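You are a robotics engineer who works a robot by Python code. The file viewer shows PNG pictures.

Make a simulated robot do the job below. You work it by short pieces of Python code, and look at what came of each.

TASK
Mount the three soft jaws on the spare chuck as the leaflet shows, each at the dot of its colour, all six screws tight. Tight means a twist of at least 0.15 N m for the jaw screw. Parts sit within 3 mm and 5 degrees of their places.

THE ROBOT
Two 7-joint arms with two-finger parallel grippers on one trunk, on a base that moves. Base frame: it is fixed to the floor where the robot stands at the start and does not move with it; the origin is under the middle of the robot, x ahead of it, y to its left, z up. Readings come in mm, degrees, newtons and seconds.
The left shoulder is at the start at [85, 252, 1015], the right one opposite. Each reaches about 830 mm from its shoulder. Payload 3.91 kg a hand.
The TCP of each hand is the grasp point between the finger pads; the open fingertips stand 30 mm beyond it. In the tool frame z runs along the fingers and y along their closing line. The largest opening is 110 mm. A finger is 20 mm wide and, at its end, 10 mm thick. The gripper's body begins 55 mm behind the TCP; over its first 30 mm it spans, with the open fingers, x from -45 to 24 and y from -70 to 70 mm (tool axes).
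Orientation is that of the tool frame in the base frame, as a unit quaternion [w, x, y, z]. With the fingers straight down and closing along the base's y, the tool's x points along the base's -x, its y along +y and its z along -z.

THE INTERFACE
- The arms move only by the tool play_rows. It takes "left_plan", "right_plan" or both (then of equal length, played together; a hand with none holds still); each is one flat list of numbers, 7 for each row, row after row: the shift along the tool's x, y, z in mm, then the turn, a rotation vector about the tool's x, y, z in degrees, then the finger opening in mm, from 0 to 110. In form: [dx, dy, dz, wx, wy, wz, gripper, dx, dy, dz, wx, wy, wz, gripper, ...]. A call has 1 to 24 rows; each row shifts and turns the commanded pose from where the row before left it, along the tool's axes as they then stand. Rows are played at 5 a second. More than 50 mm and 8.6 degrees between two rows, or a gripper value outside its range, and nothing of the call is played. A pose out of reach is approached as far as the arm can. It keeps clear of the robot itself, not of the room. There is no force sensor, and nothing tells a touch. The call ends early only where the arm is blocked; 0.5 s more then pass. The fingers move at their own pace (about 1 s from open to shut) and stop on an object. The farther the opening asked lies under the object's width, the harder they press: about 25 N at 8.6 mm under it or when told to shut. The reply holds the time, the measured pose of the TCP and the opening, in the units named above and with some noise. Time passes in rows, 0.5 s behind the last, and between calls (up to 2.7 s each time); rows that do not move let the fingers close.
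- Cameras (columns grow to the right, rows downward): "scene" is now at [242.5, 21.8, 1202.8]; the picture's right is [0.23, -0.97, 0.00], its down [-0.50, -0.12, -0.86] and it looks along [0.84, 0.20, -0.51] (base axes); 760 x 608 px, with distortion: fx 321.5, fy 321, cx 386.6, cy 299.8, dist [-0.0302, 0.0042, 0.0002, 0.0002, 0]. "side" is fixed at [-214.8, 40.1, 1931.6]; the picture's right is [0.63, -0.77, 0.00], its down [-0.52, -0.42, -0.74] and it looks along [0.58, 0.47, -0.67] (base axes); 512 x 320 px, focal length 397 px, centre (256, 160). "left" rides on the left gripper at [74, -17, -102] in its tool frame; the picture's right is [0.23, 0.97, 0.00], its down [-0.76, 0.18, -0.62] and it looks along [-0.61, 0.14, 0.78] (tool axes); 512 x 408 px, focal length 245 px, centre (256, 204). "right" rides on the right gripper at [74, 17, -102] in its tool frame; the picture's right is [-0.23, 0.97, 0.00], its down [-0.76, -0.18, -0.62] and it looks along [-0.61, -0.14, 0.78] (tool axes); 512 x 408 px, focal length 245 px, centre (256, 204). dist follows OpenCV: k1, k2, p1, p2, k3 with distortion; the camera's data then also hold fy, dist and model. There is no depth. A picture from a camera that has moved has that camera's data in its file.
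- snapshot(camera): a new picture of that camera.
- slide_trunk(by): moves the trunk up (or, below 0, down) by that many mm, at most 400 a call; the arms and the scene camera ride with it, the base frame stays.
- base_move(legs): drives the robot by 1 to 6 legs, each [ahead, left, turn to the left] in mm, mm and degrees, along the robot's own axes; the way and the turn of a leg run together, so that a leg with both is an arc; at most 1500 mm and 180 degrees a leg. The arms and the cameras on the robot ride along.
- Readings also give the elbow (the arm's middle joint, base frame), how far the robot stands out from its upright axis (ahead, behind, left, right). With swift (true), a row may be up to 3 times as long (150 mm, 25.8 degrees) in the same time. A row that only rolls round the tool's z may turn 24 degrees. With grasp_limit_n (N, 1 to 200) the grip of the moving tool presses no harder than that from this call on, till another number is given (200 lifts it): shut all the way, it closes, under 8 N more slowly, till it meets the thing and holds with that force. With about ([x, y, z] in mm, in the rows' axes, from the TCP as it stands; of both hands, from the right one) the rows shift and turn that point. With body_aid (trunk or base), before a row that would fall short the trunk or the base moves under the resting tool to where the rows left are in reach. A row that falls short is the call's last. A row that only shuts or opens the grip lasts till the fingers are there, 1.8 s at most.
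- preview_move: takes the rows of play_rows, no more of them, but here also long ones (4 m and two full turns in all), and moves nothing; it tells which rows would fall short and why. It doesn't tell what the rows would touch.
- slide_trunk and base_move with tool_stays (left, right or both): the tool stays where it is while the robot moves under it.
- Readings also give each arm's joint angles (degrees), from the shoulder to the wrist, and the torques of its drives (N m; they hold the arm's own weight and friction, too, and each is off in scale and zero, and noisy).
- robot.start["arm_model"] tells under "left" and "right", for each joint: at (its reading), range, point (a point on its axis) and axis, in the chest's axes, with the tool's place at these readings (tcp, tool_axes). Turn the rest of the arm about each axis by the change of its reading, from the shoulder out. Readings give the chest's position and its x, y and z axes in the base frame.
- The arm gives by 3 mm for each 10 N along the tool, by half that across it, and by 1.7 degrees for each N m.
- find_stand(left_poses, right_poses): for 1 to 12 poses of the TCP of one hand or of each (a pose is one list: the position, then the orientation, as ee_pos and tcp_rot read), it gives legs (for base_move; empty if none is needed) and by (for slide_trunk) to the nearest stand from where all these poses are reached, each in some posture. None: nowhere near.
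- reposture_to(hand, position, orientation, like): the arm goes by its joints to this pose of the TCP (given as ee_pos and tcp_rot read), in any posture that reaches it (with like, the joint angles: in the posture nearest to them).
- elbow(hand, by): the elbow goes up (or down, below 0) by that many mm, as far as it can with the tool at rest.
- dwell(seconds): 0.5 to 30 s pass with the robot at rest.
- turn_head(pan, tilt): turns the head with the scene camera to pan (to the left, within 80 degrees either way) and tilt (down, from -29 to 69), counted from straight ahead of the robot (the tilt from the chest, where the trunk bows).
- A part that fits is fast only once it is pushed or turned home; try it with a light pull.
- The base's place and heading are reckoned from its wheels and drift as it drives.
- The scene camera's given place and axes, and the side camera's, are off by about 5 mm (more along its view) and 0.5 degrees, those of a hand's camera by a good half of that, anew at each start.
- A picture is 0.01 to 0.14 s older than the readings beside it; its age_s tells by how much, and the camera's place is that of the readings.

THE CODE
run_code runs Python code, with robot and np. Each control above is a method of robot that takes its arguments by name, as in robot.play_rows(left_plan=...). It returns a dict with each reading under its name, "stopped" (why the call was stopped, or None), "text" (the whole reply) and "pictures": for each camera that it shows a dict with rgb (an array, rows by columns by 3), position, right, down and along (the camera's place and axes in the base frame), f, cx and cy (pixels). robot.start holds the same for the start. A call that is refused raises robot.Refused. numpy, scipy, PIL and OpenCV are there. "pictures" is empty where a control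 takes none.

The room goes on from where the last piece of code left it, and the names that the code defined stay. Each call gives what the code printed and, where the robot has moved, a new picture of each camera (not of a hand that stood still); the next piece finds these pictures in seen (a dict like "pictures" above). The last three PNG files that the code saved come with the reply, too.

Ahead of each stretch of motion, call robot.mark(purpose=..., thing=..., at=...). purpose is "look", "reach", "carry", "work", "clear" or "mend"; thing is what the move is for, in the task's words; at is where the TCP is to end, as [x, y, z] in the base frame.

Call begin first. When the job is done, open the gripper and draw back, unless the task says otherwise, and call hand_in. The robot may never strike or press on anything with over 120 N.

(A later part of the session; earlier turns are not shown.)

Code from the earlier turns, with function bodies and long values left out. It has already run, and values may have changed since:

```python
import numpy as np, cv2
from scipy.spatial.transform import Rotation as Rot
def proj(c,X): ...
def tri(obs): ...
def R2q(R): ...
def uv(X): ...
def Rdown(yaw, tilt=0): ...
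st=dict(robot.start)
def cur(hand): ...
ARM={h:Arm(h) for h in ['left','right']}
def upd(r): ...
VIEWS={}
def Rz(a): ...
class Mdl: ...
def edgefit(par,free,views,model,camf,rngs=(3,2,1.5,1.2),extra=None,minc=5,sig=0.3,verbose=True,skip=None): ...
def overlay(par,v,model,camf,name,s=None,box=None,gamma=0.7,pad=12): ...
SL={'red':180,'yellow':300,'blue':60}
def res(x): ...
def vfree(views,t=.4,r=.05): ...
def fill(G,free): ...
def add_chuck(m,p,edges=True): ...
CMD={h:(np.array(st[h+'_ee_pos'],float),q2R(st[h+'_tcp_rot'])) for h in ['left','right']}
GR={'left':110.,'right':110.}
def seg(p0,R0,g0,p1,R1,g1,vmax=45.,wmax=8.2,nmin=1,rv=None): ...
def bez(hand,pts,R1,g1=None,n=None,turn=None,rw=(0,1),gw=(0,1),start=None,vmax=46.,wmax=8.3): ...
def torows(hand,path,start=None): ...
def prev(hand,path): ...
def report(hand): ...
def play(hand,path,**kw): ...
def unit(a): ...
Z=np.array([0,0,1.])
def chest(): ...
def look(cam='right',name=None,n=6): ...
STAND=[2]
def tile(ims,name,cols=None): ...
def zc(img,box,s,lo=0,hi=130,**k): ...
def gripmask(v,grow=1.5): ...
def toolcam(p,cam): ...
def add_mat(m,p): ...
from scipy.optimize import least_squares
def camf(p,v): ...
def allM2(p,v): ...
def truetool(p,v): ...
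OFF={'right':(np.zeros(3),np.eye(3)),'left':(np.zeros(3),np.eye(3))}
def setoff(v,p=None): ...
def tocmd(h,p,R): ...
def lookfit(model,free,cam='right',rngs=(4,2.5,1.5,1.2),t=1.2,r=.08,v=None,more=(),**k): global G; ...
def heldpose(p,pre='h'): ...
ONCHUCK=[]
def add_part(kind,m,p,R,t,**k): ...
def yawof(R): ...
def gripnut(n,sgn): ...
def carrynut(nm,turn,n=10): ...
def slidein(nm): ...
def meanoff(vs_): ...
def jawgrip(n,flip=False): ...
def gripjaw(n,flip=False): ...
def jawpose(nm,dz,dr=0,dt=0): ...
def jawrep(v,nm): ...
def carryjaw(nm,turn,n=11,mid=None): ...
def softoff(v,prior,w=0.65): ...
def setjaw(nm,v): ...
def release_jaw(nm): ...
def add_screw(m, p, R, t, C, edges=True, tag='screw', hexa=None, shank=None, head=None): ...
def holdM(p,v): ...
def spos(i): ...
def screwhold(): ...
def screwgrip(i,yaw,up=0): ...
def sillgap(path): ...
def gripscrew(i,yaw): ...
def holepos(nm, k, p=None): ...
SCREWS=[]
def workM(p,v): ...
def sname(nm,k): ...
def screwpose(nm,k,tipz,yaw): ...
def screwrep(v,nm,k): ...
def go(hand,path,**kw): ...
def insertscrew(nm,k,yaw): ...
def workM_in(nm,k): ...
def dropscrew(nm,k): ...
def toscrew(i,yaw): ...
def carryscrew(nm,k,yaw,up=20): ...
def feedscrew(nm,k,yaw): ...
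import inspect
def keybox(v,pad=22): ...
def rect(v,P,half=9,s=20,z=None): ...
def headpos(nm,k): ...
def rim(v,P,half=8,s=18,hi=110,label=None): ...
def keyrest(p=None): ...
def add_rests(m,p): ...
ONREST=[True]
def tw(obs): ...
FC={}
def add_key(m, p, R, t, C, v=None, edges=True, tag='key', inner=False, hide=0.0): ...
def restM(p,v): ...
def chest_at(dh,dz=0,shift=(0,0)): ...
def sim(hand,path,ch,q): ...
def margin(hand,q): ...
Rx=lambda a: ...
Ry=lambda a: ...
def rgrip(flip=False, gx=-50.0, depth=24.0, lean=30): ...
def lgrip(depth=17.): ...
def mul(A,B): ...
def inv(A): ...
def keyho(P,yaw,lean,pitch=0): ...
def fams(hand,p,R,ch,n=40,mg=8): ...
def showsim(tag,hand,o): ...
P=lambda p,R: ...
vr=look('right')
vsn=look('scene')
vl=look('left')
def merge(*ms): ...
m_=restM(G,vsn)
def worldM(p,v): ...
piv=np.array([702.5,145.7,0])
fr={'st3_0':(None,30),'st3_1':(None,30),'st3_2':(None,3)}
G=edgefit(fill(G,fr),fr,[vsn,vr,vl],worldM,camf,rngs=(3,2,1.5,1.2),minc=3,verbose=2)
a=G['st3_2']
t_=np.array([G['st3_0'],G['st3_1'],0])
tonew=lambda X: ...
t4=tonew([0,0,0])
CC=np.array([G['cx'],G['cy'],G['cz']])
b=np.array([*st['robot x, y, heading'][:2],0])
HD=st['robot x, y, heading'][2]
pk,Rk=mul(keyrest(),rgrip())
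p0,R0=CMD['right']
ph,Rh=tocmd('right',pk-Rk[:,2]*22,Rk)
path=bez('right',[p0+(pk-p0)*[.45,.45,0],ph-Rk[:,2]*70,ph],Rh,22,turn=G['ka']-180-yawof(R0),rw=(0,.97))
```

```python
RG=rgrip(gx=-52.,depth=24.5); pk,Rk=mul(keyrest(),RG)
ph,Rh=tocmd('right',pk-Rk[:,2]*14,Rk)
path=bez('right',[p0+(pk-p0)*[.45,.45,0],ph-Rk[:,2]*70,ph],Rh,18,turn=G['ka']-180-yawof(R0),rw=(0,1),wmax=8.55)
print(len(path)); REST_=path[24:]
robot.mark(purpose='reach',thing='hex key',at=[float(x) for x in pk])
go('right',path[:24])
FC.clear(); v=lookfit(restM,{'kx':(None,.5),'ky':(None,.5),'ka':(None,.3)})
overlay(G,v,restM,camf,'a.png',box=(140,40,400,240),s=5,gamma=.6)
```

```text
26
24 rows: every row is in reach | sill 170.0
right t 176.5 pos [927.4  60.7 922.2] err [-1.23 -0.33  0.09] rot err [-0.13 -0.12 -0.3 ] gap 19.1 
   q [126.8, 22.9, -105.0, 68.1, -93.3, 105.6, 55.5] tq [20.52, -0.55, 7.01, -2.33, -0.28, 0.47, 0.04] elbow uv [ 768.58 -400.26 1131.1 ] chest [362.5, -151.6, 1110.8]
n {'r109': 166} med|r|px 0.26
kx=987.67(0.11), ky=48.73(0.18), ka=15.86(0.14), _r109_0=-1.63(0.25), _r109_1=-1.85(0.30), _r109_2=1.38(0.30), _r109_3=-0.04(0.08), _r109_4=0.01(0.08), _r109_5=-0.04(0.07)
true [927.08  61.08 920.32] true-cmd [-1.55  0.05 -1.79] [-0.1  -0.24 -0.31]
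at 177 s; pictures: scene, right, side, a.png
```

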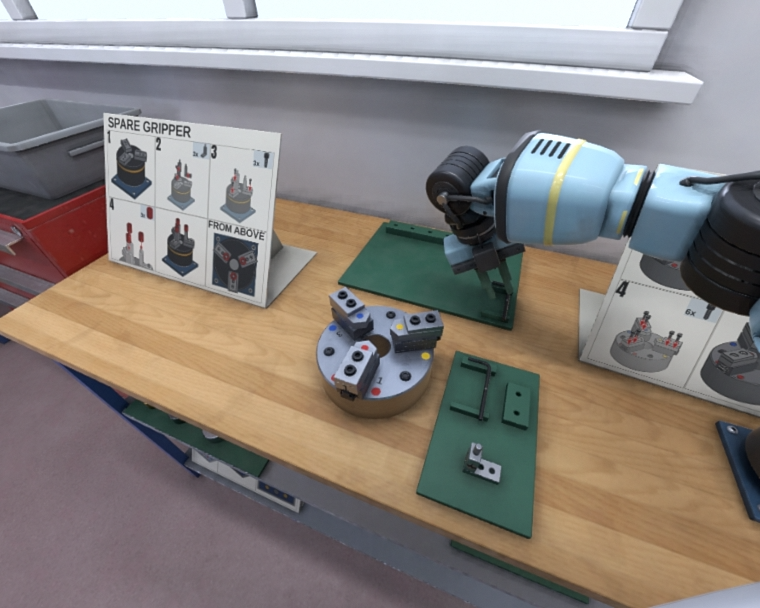

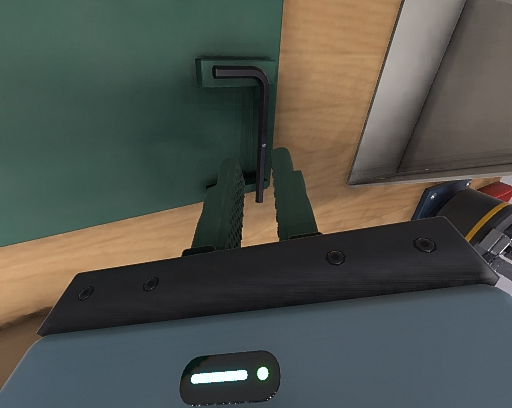

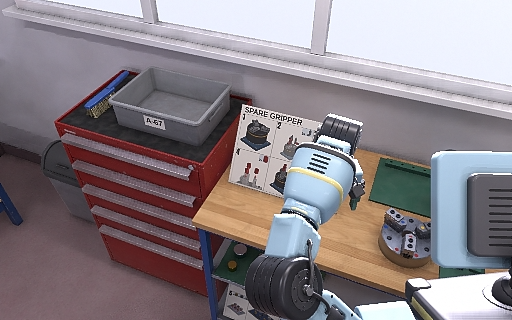

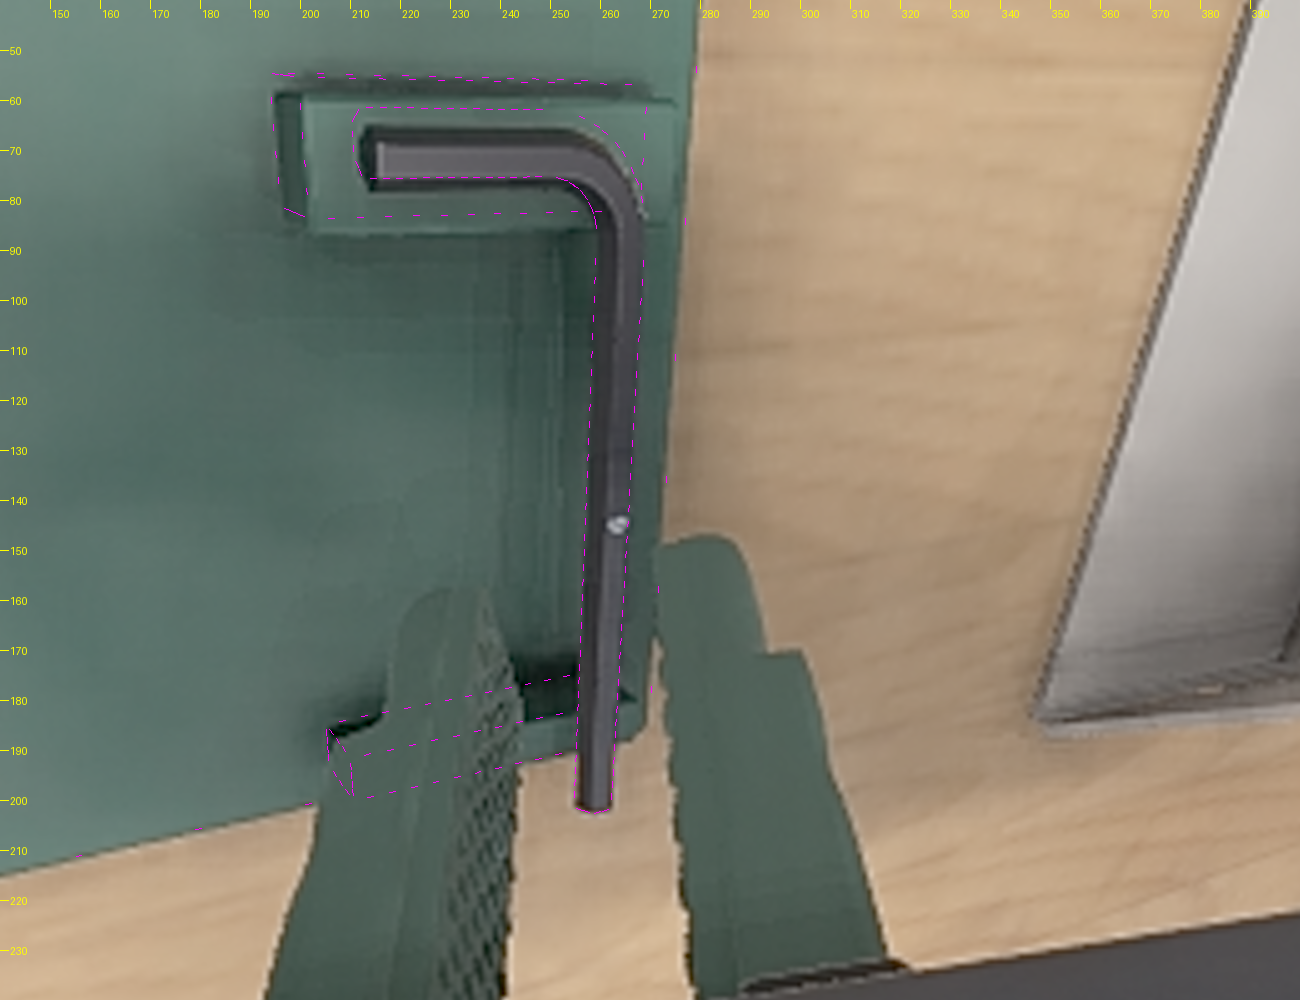

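```python
G.update(kx=987.99,ky=48.35,ka=16.003)
t,R=keyrest(); mo=np.array([G['mx'],G['my'],G['matz']]); Rm=Rz(G['ma'])
pts=[(t+R@[0,0,G['kS']],(213.6,71.7)),(mo+Rm@[G['qd'],G['qf'],G['qh']],(200.3,59.2)),(mo+Rm@[G['qc'],G['qf'],G['qh']],(201.7,86.6)),(t+R@[-G['kL'],-1.5,0],(258.5,201.7)),(mo+Rm@[G['qd'],G['qf'],0],(194.8,58.5))]
def seedview(v,pts,s=3.):
    ks=['_%s_%d'%(v,i) for i in range(3)]
    def f(x):
        p=dict(G); p.update(zip(ks,x)); c=camf(p,v); return np.r_[np.concatenate([proj(c,X)[0]-u_ for X,u_ in pts])/.5,x/s]
    x=least_squares(f,np.zeros(3)).x; G.update(zip(ks,x)); print('seed',x,np.round(f(x)[:-3]*.5,1))
for i in range(6): G['_%s_%d'%(v,i)]=0.
seedview(v,pts); FC.clear()
v=lookfit(restM,{'kx':(None,.4),'ky':(None,.4),'ka':(None,.2)},v=v,rngs=(2,1.5,1.2,1.2),t=2.)
overlay(G,v,restM,camf,'a.png',box=(170,40,330,220),s=6,gamma=.6)
```

```text
seed [-1.1  -2.16 -1.9 ] [-0.4  0.2 -0.2  0.1  0.4  0.2  0.9 -0.5 -0.5 -0.3]
n {'r109': 193} med|r|px 0.20
kx=988.12(0.09), ky=48.38(0.14), ka=15.89(0.11), _r109_0=-1.24(0.24), _r109_1=-2.39(0.27), _r109_2=-1.72(0.24), _r109_3=-0.01(0.08), _r109_4=0.00(0.08), _r109_5=-0.00(0.06)
true [928.86  62.42 922.56] true-cmd [0.23 1.39 0.45] [-0.1  -0.19 -0.28]
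at 177 s; pictures: a.png
```

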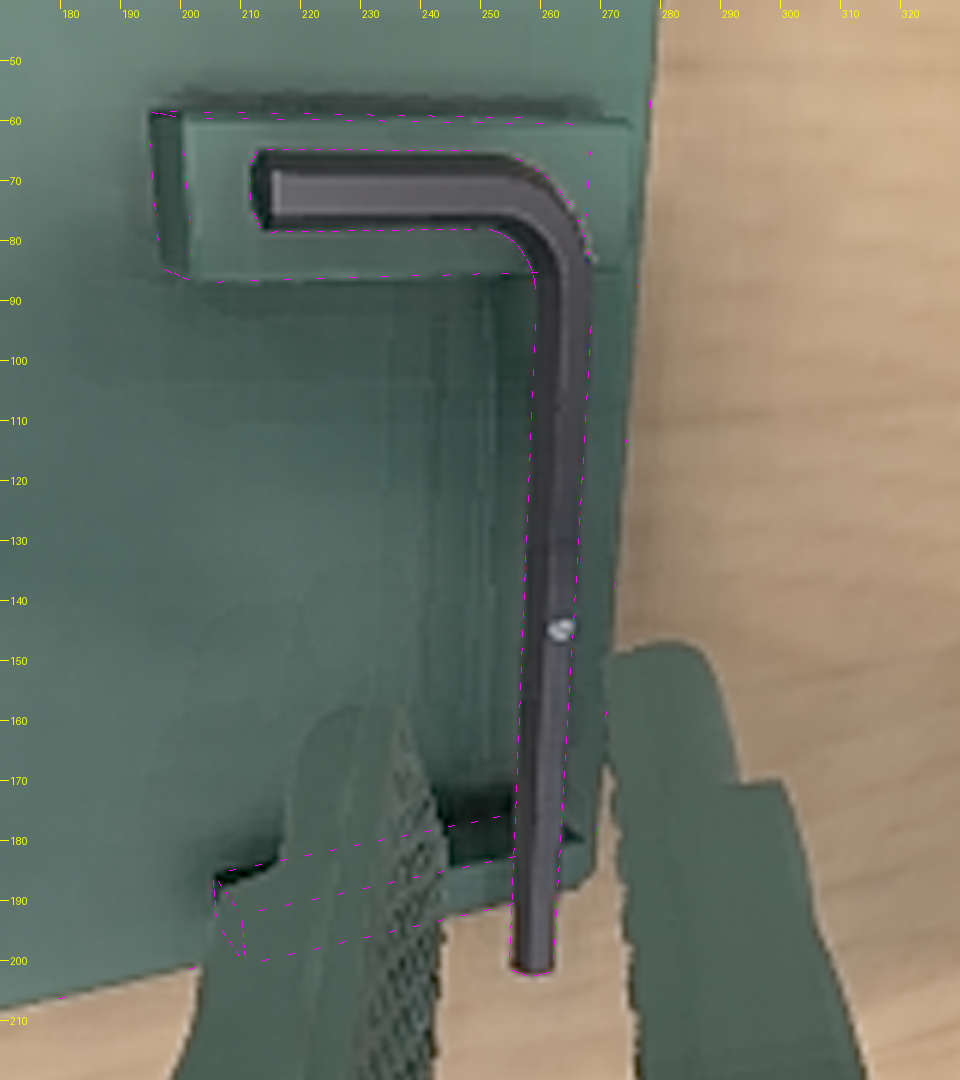

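```python
G['qe']=8.5
OFF['right']=(OFF['right'][0],Rot.from_rotvec(.5*Rot.from_matrix(OFF['right'][1]).as_rotvec()).as_matrix())
pk,Rk=mul(keyrest(),RG); p,R=tocmd('right',pk,Rk); z=R[:,2]
path=bez('right',[p-z*16,p-z*10],R,16,n=2)+[(p-z*4,R,16),(p,R,16)]
go('right',path)
def prior(v,vref):
    for i in range(6): G['_%s_%d'%(v,i)]=G['_%s_%d'%(vref,i)] if i<3 else 0.
v0=v; v=look(); prior(v,v0); FC.clear()
v=lookfit(restM,{'kx':(None,.3),'ky':(None,.3),'ka':(None,.2)},v=v,rngs=(2.5,1.5,1.2,1.2),t=2.)
rel=mul(inv(truetool(G,v)),keyrest()); print('grip point in the tool',rel[0]+rel[1]@[-52,0,0],'turn',Rot.from_matrix(rel[1]@RG[1]).as_rotvec(degrees=True))
overlay(G,v,restM,camf,'a.png',box=(160,40,330,250),s=5,gamma=.6)
```

```text
4 rows: every row is in reach | sill 161.0
right t 177.6 pos [933.6  44.4 895.1] err [-0.92 -0.14  1.84] rot err [-0.13 -0.23 -0.05] gap 15.9 
   q [126.2, 21.8, -110.6, 63.2, -87.5, 104.7, 68.0] tq [20.99, 0.3, 6.58, -1.72, -0.19, 0.53, 0.0] elbow uv [ 765.23 -394.35 1125.6 ] chest [362.7, -151.9, 1107.6]
n {'r110': 173} med|r|px 0.19
kx=988.39(0.08), ky=48.50(0.12), ka=15.87(0.11), _r110_0=-1.42(0.23), _r110_1=-1.29(0.22), _r110_2=-2.15(0.30), _r110_3=-0.01(0.08), _r110_4=0.01(0.08), _r110_5=-0.00(0.07)
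true [935.49  47.21 896.26] true-cmd [0.97 2.67 2.99] [-0.17 -0.24 -0.15]
grip point in the tool [-0.81 -0.5  27.19] turn [ 0.15 -0.1  -0.05]
at 178 s; pictures: scene, right, side, a.png
```

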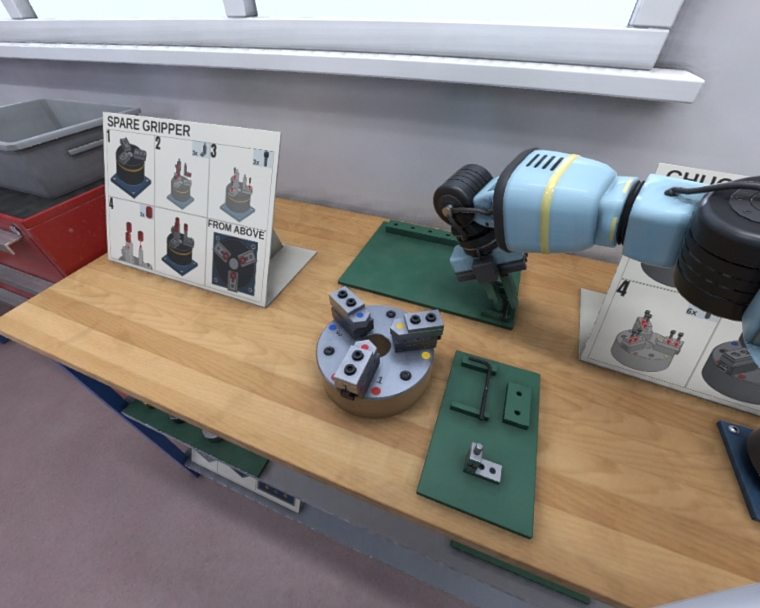

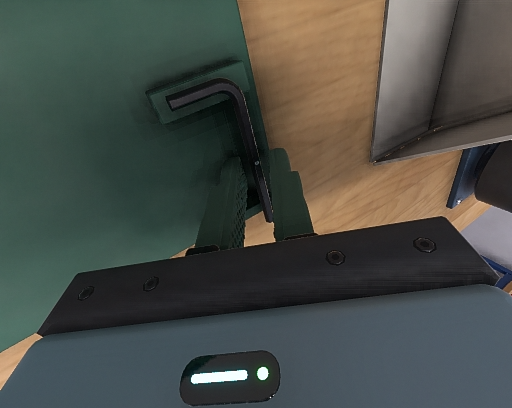

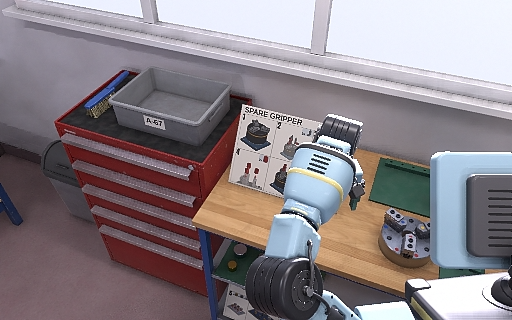

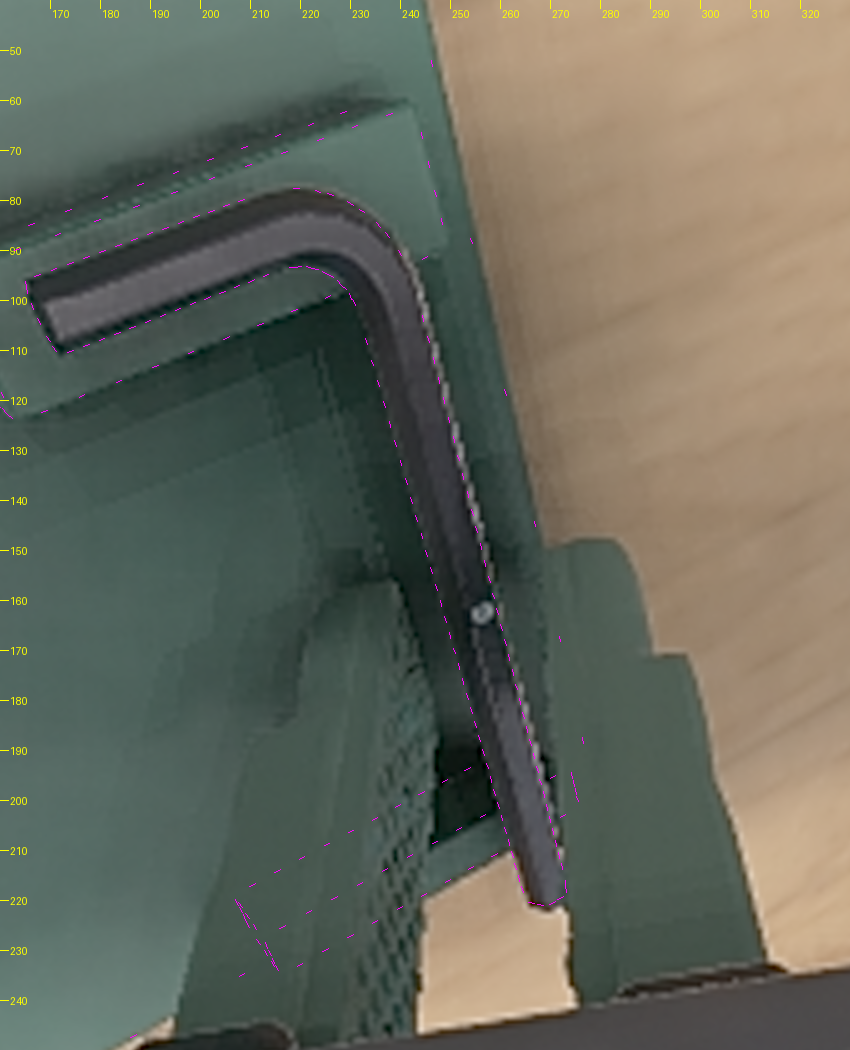

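```python
p0,R0=CMD['right']; p=p0+R0@np.array([-.3,-.4,2.9])
play('right',[(p0+(p-p0)*.5,R0,12),(p,R0,11),(p,R0,11),(p,R0,0)])
v0=v; v=look(); prior(v,v0); FC.clear()
v=lookfit(restM,{'kx':(None,.5),'ky':(None,.5),'ka':(None,.5),'kz':(None,.3)},v=v,rngs=(2.5,1.5,1.2,1.2),t=2.)
rel=mul(inv(truetool(G,v)),keyrest()); print('grip point in the tool',rel[0]+rel[1]@[-52,0,0],'turn',Rot.from_matrix(rel[1]@RG[1]).as_rotvec(degrees=True))
overlay(G,v,restM,camf,'a.png',box=(150,40,330,250),s=5,gamma=.6)
```

```text
right t 178.6 pos [934.   45.2 892.7] err [-0.53  1.8   2.15] rot err [-0.35 -0.26 -0.05] gap 5.4 
   q [126.0, 21.9, -110.6, 63.4, -87.5, 104.6, 68.0] tq [19.02, -0.34, 6.35, -1.45, 0.22, 0.36, -0.03] elbow uv [ 767.83 -393.67 1123.  ] chest [362.5, -151.9, 1107.6]
n {'r111': 128} med|r|px 0.16
kx=988.30(0.10), ky=48.62(0.16), ka=16.05(0.24), kz=872.51(0.27), _r111_0=-2.36(0.23), _r111_1=-0.73(0.23), _r111_2=-2.48(0.35), _r111_3=0.01(0.08), _r111_4=0.01(0.08), _r111_5=0.00(0.08)
true [935.34  46.29 894.73] true-cmd [0.81 2.89 4.18] [-0.34 -0.17  0.06]
grip point in the tool [-0.46 -0.51 25.44] turn [ 0.3  -0.02  0.04]
at 179 s; pictures: scene, right, side, a.png
```

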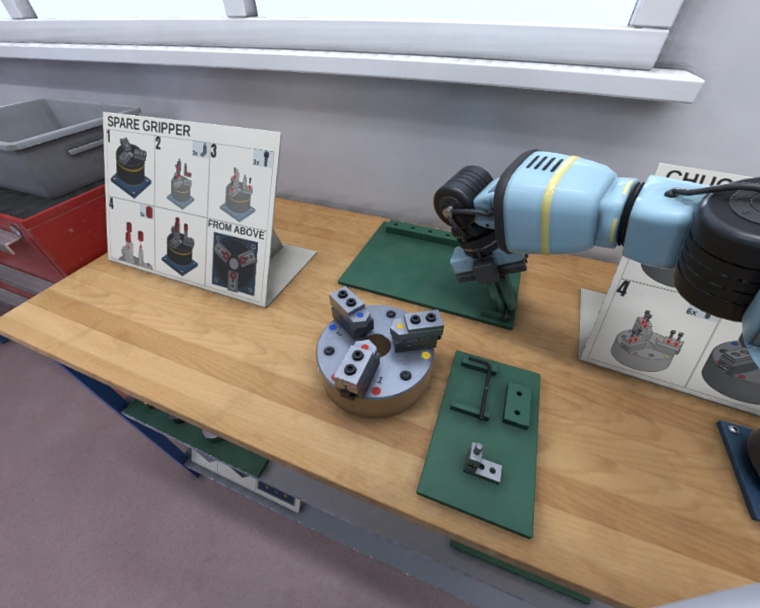

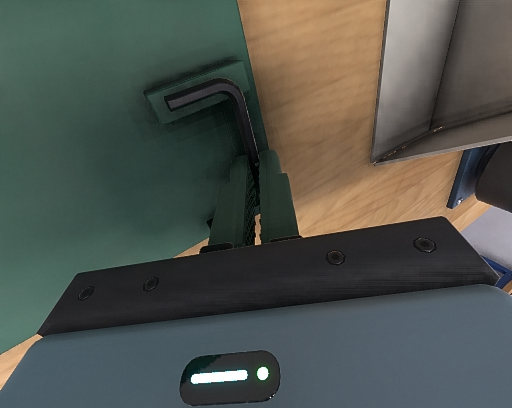

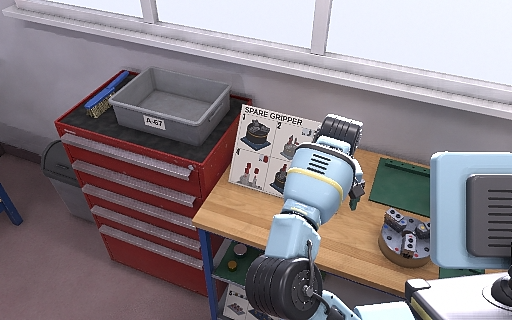

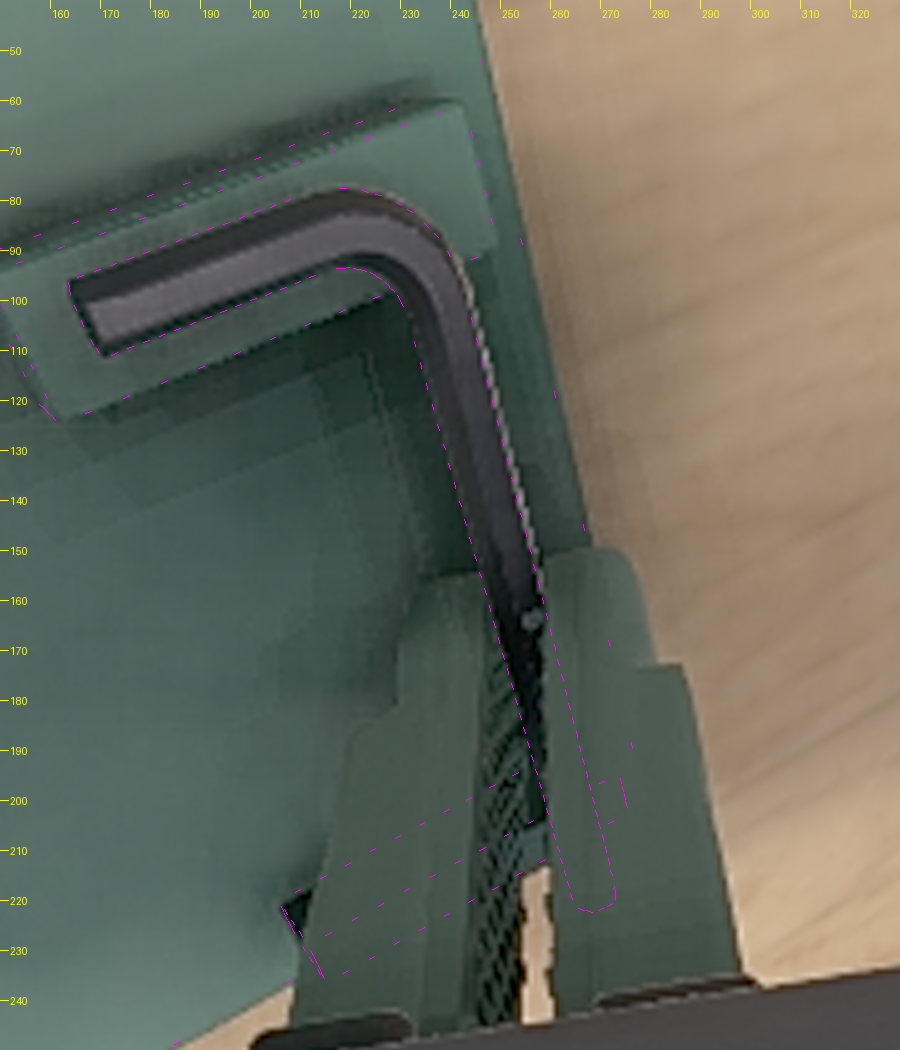

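```python
PICK=dict(cmd=CMD['right'],true=truetool(G,v),key=keyrest(),v=v,off=OFF['right'])
G.update(gx=rel[0][0],gy=rel[0][1],gz=rel[0][2],grx=0.,gry=0.,grz=0.); G['#gR0']=rel[1]   # key in the right tool
KH=keyho(b+unit(HD)*470+Z*1045,HD,55); LG=lgrip(17.)
pl,Rl=mul(KH,LG); pre=pl-Rl[:,2]*100; ch=chest(); A=ARM['left']
p1=headpos('red',1)+Z*54; ql,e=A.ik(ch[1].T@(p1-ch[0]),ch[1].T@Rdown(HD),[142,15,-98,95,108,-85,78],5); print(ql.round(),e)
q1=showsim('left pre','left',sim('left',seg(p1,Rdown(HD),0,pre,Rl,0,20,4),ch,ql))
q0=np.array(st['left_joint angles'])
for f_ in np.linspace(0,1,9):
    p,R,Pj,_=A.fk(q0+(q1-q0)*f_,True); print(round(f_,2),'tcp',uv(ch[0]+ch[1]@p)[0].round(),'wrist',uv(ch[0]+ch[1]@Pj[5])[0].round(),'elbow',uv(ch[0]+ch[1]@Pj[3])[0].round(),(ch[1]@R)[:,2].round(2))
pr,Rr=mul(KH,inv(heldpose(G,'g'))); p0,R0=CMD['right']
path=[(p0+Z*6,R0,0),(p0+Z*16,R0,0)]
path+=bez('right',[p0+Z*130,pr+Z*25+(p0-pr)*[.45,.45,0],pr],Rr,0,turn=HD-yawof(R0),start=path[-1],wmax=8.55,rw=(0,1))
print(len(path),prev('right',path)); showsim('HO','right',sim('right',path,ch,st['right_joint angles']))
for p_,R_,g in path[::3]: 
    T,Rk_=mul((p_,R_),heldpose(G,'g')); print(uv(p_)[0].round(),'cam',uv(p_+R_@[84,17,-102])[0].round(),'bend',uv(T)[0].round(),'end',uv(T+Rk_@[-92,0,0])[0].round(),'wrist',uv(p_-190*R_[:,2])[0].round())
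```

```text
[142.  14. -98. 101. 110. -84.  84.] 0.008455276255270698
  left pre   end [125.  51. -75. 110. 128. -58.  57.] e 0.0 min margins [29. 41. 51. 33. 36. 33. 89.] elbow end [ 285.  301. 1127.] max u [ 430.  191. 1213.]
0.0 tcp [ 433.  176. 1260.] wrist [ 433.  176. 1450.] elbow [ 139.  186. 1354.] [ 0. -0. -1.]
0.12 tcp [ 393.  236. 1248.] wrist [ 353.  255. 1433.] elbow [  74.  206. 1310.] [ 0.23 -0.03 -0.97]
0.25 tcp [ 372.  279. 1216.] wrist [ 297.  317. 1386.] elbow [  35.  228. 1251.] [ 0.44 -0.08 -0.9 ]
0.38 tcp [ 382.  299. 1174.] wrist [ 280.  358. 1324.] elbow [  25.  252. 1186.] [ 0.6  -0.14 -0.79]
0.5 tcp [ 421.  294. 1138.] wrist [ 305.  375. 1264.] elbow [  45.  276. 1129.] [ 0.71 -0.24 -0.66]
0.62 tcp [ 480.  260. 1116.] wrist [ 362.  363. 1223.] elbow [  91.  297. 1090.] [ 0.75 -0.34 -0.56]
0.75 tcp [ 542.  199. 1111.] wrist [ 433.  322. 1207.] elbow [ 153.  311. 1076.] [ 0.73 -0.45 -0.5 ]
0.88 tcp [ 592.  118. 1114.] wrist [ 499.  253. 1210.] elbow [ 222.  313. 1090.] [ 0.67 -0.54 -0.51]
1.0 tcp [ 622.   31. 1112.] wrist [ 547.  168. 1221.] elbow [ 285.  301. 1127.] [ 0.58 -0.58 -0.57]
27 every row is in reach
  HO         end [ 122.   41.  -86.  102.  -45.   41. -138.] e 0.0 min margins [20. 45. 32. 19. 39.  9. 34.] elbow end [ 772. -505. 1108.] max u [ 772. -505. 1108.]
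[ 908. -225.  897.] cam [ 992. -190.  993.] bend [ 959. -238.  874.] end [ 867. -237.  874.] wrist [ 909. -131. 1061.]
[ 907. -225.  925.] cam [ 976. -162. 1020.] bend [ 960. -223.  903.] end [ 872. -249.  903.] wrist [ 879. -126. 1085.]
[ 900. -218.  959.] cam [ 932. -126. 1051.] bend [ 949. -195.  939.] end [ 879. -256.  939.] wrist [ 825. -132. 1111.]
[ 883. -201.  995.] cam [ 867. -103. 1083.] bend [ 919. -161.  975.] end [ 882. -245.  976.] wrist [ 768. -151. 1138.]
[ 857. -177. 1025.] cam [ 794.  -94. 1109.] bend [ 874. -125. 1007.] end [ 876. -217. 1007.] wrist [ 722. -180. 1158.]
[ 826. -147. 1046.] cam [ 729. -101. 1125.] bend [ 820.  -92. 1029.] end [ 861. -174. 1029.] wrist [ 696. -211. 1169.]
[ 793. -115. 1058.] cam [ 682. -120. 1132.] bend [ 765.  -67. 1043.] end [ 838. -124. 1043.] wrist [ 698. -236. 1170.]
[ 763.  -86. 1062.] cam [ 663. -142. 1130.] bend [ 717.  -53. 1048.] end [ 807.  -74. 1048.] wrist [ 726. -243. 1162.]
[ 737.  -61. 1059.] cam [ 672. -159. 1122.] bend [ 682.  -50. 1047.] end [ 772.  -31. 1047.] wrist [ 772. -226. 1147.]
at 179 s; pictures: scene, side
```

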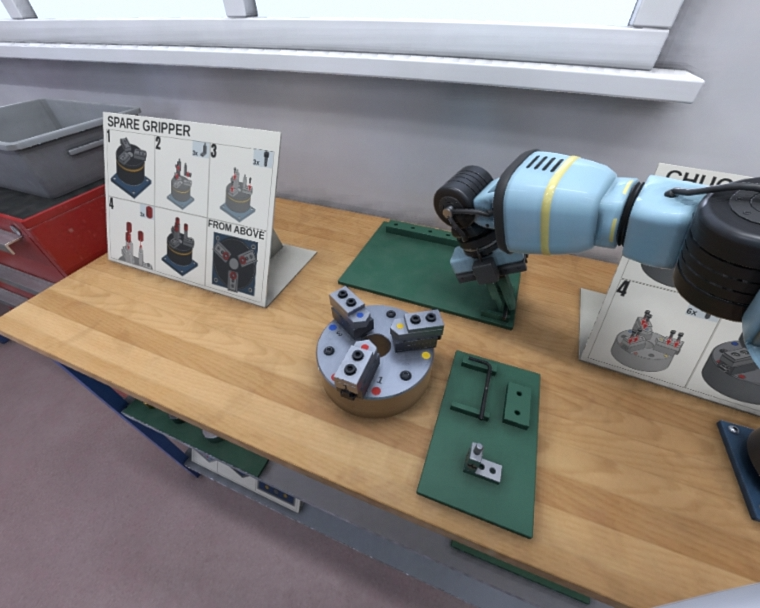

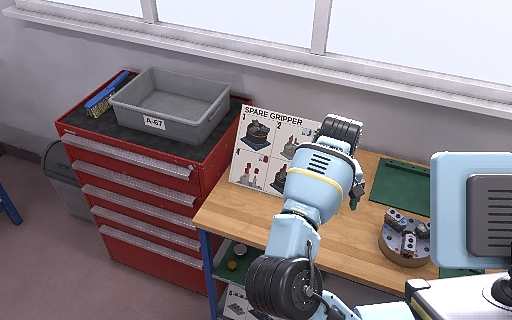

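```python
robot.mark(purpose='carry',thing='hex key',at=[float(x) for x in pr])
CARRY=path; go('right',CARRY[:4]); ONREST[0]=False
robot.mark(purpose='reach',thing='hex key (left hand, for the hand-over)',at=[float(x) for x in pl])
r=upd(robot.reposture_to(hand='left',position=[float(x) for x in pre],orientation=[float(x) for x in R2q(Rl)],like=[float(x) for x in q1]))
print(r['stopped'],r['text'][:300]); CMD['left']=(pre,Rl); report('left'); report('right')
```

```text
4 rows: every row is in reach | sill 159.0
right t 179.9 pos [934.5  44.3 927. ] err [1.11 0.31 1.9 ] rot err [-0.26 -0.08  0.02] gap 5.4 
   q [130.7, 23.7, -111.6, 72.4, -92.4, 105.0, 57.4] tq [20.85, -0.35, 7.29, -3.02, -0.25, 0.53, -0.05] elbow uv [ 765.95 -406.99 1145.9 ] chest [362.7, -151.9, 1107.6]
None clock: 184.5
left_ee_pos: [585.8, 207.4, 1113.3]
left_tcp_rot: [0.177, -0.341, 0.819, -0.426]
left_finger_gap: 110.2
left_joint angles: [126.9, 51.1, -77.0, 110.4, 128.8, -57.6, 56.6]
left_joint torques: [18.43, -0.86, 9.31, -1.06, 0.38, 1.13, 0.07]
left_elbow: [184.5, 366.8, 1136.6]
right_ee_pos: [
left t 184.5 pos [ 585.8  207.4 1113.3] err [-0.87 -0.23  1.19] rot err [ 0.01  0.06 -0.01] gap 110.2 
   q [126.9, 51.1, -77.0, 110.4, 128.8, -57.6, 56.6] tq [18.43, -0.86, 9.31, -1.06, 0.38, 1.13, 0.07] elbow uv [ 281.6  298.8 1136.6] chest [362.7, -151.9, 1107.3]
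right t 184.5 pos [932.4  43.9 926.6] err [-0.99 -0.09  1.5 ] rot err [ 0.02 -0.14 -0.07] gap 5.4 
   q [131.2, 23.6, -112.3, 72.4, -91.8, 104.6, 57.5] tq [20.43, -1.14, 7.21, -2.72, -0.25, 0.35, -0.03] elbow uv [ 765.22 -406.98 1147.8 ] chest [362.7, -151.9, 1107.3]
at 185 s; pictures: scene, right, left, side
```

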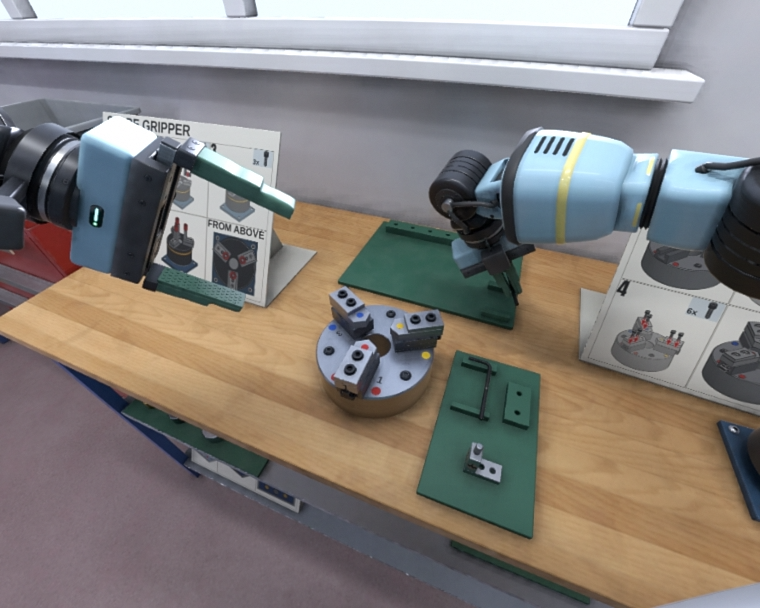

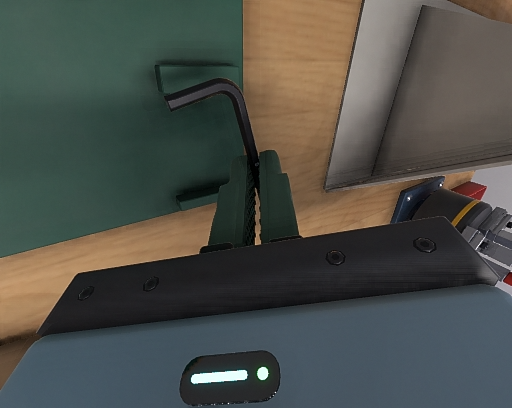

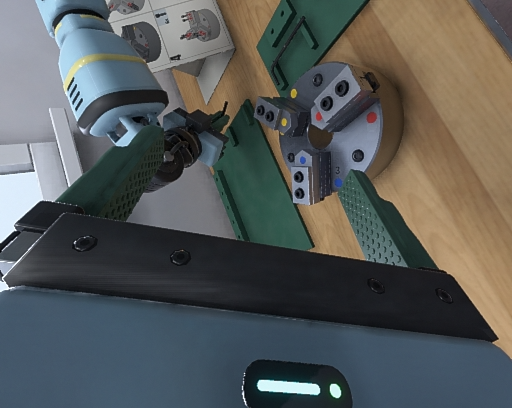

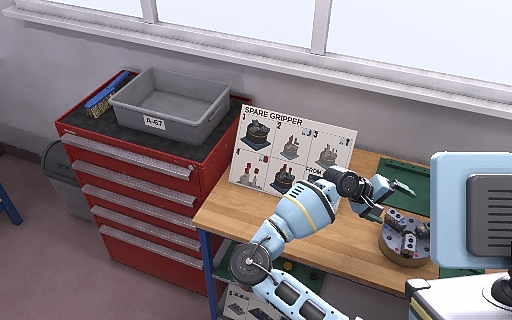

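```python
vl0=look('left'); vr0=look('right'); vs0=look('scene')
def play2(lp,rp,**kw):
    assert len(lp)==len(rp)<=24
    fl=lambda h,p:[x for r_ in torows(h,p) for x in r_]
    t=robot.preview_move(left_plan=fl('left',lp),right_plan=fl('right',rp))['text']; print(len(lp),'rows:',t)
    if 'every row' not in t: raise RuntimeError('not played')
    r=upd(robot.play_rows(left_plan=fl('left',lp),right_plan=fl('right',rp),**kw))
    for h,p in(('left',lp),('right',rp)):
        CMD[h]=(np.array(p[-1][0],float),p[-1][1]); GR[h]=p[-1][2]
    if r['stopped']: print('STOPPED',r['stopped'],r['text'])
    for h in('left','right'):
        report(h)
        if r['stopped']: CMD[h]=cur(h)
    return r
rp=CARRY[4:]; n=len(rp); f_=np.clip((np.arange(1,n+1)-(n-8))/8,0,1); f_=f_*f_*(3-2*f_); gg=np.clip((np.arange(1,n+1)-(n-12))/8,0,1)
lp=[(pre+(pl-Rl[:,2]*40-pre)*f,Rl,110+(20-110)*g) for f,g in zip(f_,gg)]
robot.mark(purpose='carry',thing='hex key (to the left hand)',at=[float(x) for x in pr])
play2(lp,rp)
vl1=look('left'); vr1=look('right'); vs1=look('scene')
```

```text
23 rows: every row is in reach
left t 189.6 pos [ 621.7  173.7 1078.1] err [0.15 0.7  0.41] rot err [ 0.02 -0.1   0.22] gap 20.2 
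   q [124.7, 45.2, -81.4, 111.9, 122.2, -49.6, 60.5] tq [19.31, -0.6, 10.05, -0.74, 0.48, 1.06, 0.0] elbow uv [ 318.56  292.58 1130.1 ] chest [362.0, -151.9, 1111.1]
right t 189.6 pos [ 706.3  159.7 1056.9] err [-0.95 -0.83  0.81] rot err [-0.25  0.35  0.16] gap 5.5 
   q [118.7, 41.0, -82.7, 101.4, -47.6, 42.7, -136.5] tq [17.58, -0.72, 9.4, -0.61, 0.41, -0.63, 0.03] elbow uv [ 773.55 -501.91 1102.4 ] chest [362.0, -151.9, 1111.1]
at 190 s; pictures: scene, right, left, side
```

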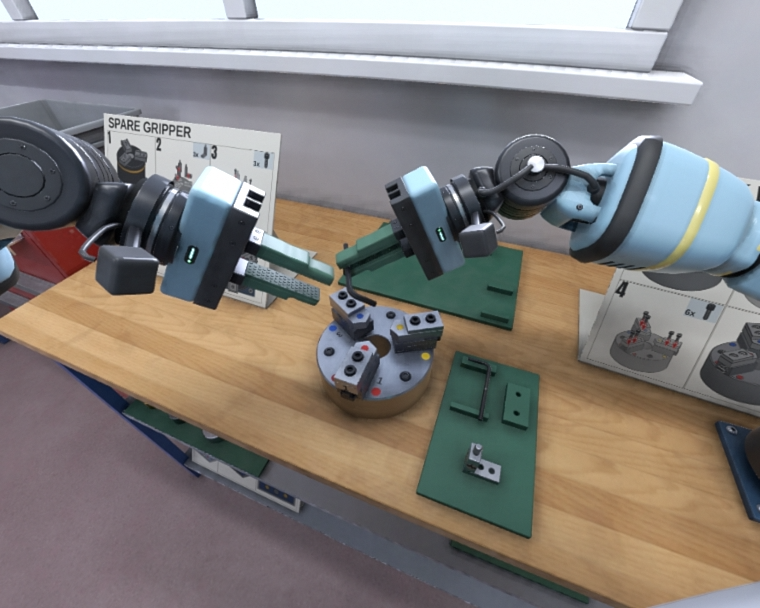

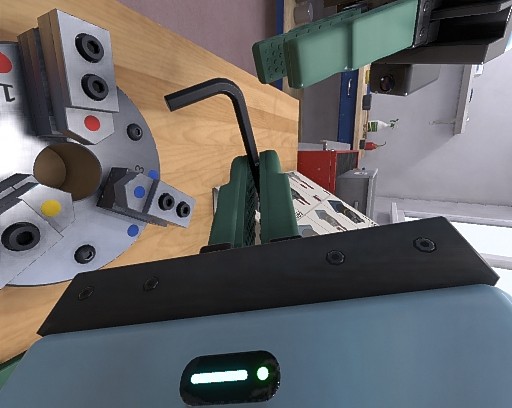

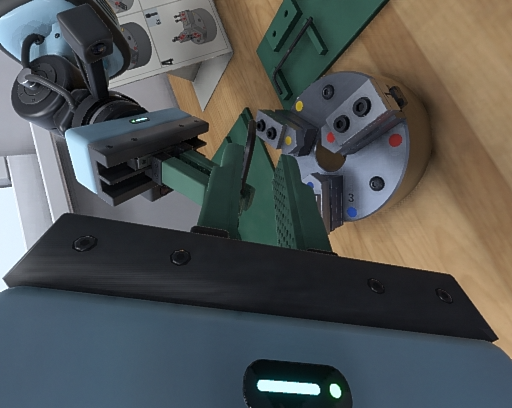

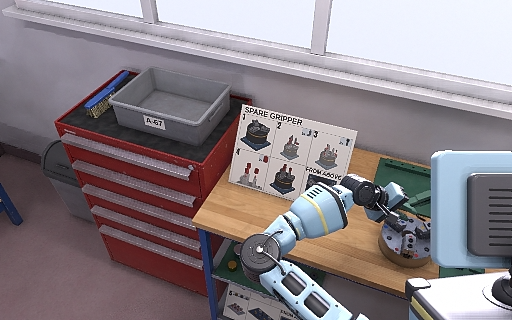

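```python
L=VIEWS[vl1]['c']['rgb']; Rr_=VIEWS['r109']['c']['rgb']; print(VIEWS[vl1]['gap'],VIEWS['r109']['gap'])
tile([zc(L[:,::-1],(170,130,340,275),5,0,150),zc(Rr_,(170,130,340,275),5,0,150)],'a.png')
tile([zc(L[:,::-1],(20,200,512,408),3,0,110),zc(Rr_,(20,200,512,408),3,0,110)],'b.png',1)
print(toolcam(G,'left'),toolcam(G,'right')); print(VIEWS[vl1]['c']['f'],VIEWS[vl1]['c']['cx'],VIEWS[vl1]['c']['cy'],VIEWS['r109']['c']['f'])
for v in (vl0,vl1,'l108'):
    w=VIEWS[v]; p,R=w['tcp']; c=w['c']; print(R.T@(c['position']-p),R.T@c['right'],R.T@c['along'])
```

```text
20.2 19.1
{'position': array([  72.11,  -17.7 , -100.51]), 'right': array([ 0.23,  0.97, -0.  ]), 'down': array([-0.76,  0.18, -0.63]), 'along': array([-0.61,  0.15,  0.78]), 'f': 245.1, 'cx': 256.0, 'cy': 204.0} {'position': array([  74.84,   17.14, -103.47]), 'right': array([-0.23,  0.97,  0.  ]), 'down': array([-0.76, -0.18, -0.62]), 'along': array([-0.61, -0.14,  0.78]), 'f': 245.1, 'cx': 256.0, 'cy': 204.0}
245.1 256.0 204.0 245.1
[  72.91  -17.43 -101.84] [0.23 0.97 0.  ] [-0.61  0.14  0.78]
[  75.08  -17.28 -102.38] [0.23 0.97 0.  ] [-0.61  0.14  0.78]
[  72.5   -18.86 -104.12] [ 0.23  0.97 -0.  ] [-0.61  0.14  0.78]
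at 190 s; pictures: a.png, b.png
```

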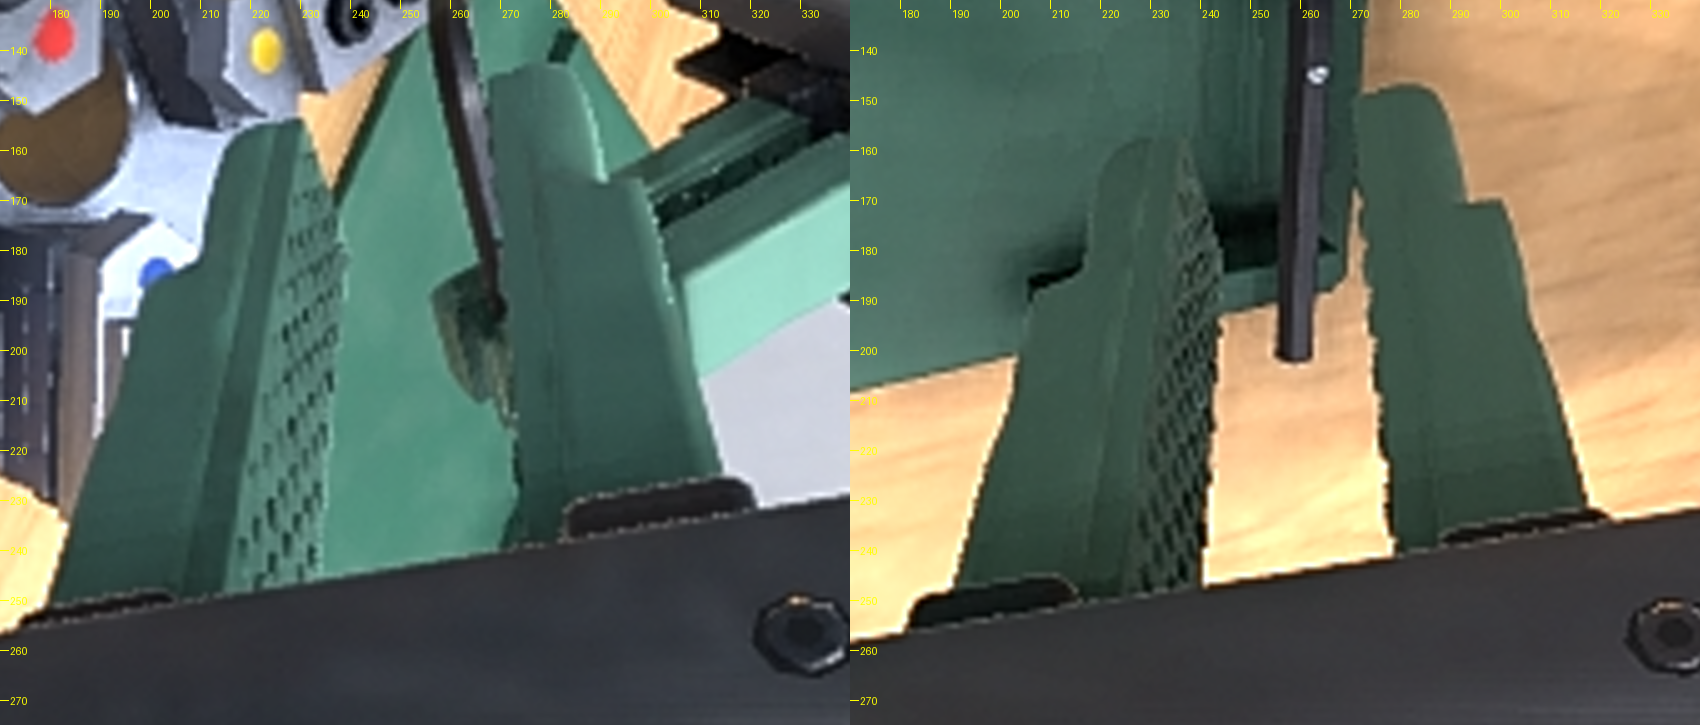

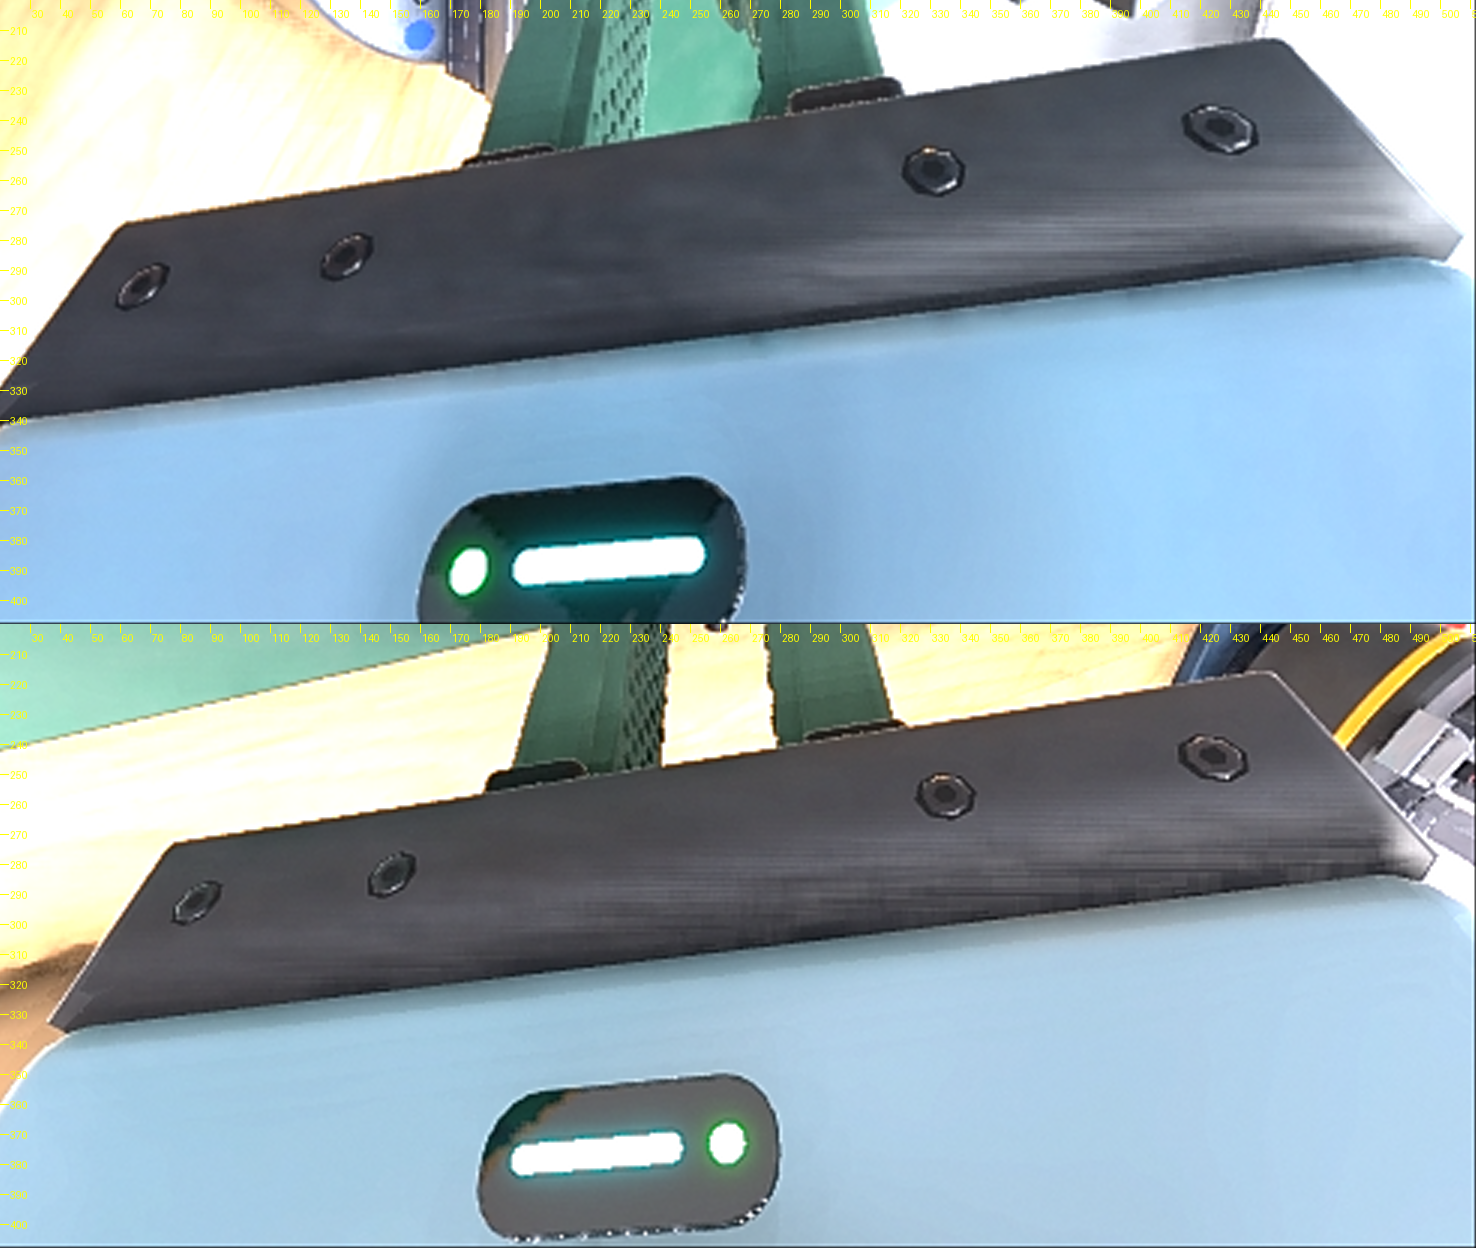

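```python
scr={'right':[(85.7,293),(150.3,283.3),(335.2,257.3),(424.5,244.7)],'left':[(511-67.2,295),(511-135.5,285),(511-331,257),(511-427,243)]}
tcR=toolcam(G,'right'); mir=lambda c:dict(c,position=c['position']*[1,-1,1],right=-c['right']*[1,-1,1],down=c['down']*[1,-1,1],along=c['along']*[1,-1,1])
for i in (0,1):
    u2=scr['right'][3-i]; X=tri([(tcR,scr['right'][i]),(mir(tcR),(512-u2[0],u2[1]))]); print(X)
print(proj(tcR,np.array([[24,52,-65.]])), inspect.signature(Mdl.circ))
```

```text
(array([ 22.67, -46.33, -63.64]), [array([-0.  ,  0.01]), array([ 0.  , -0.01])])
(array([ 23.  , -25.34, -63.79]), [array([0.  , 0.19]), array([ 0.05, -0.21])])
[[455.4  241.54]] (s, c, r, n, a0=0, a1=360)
at 190 s; pictures: none, as the robot has not moved
```

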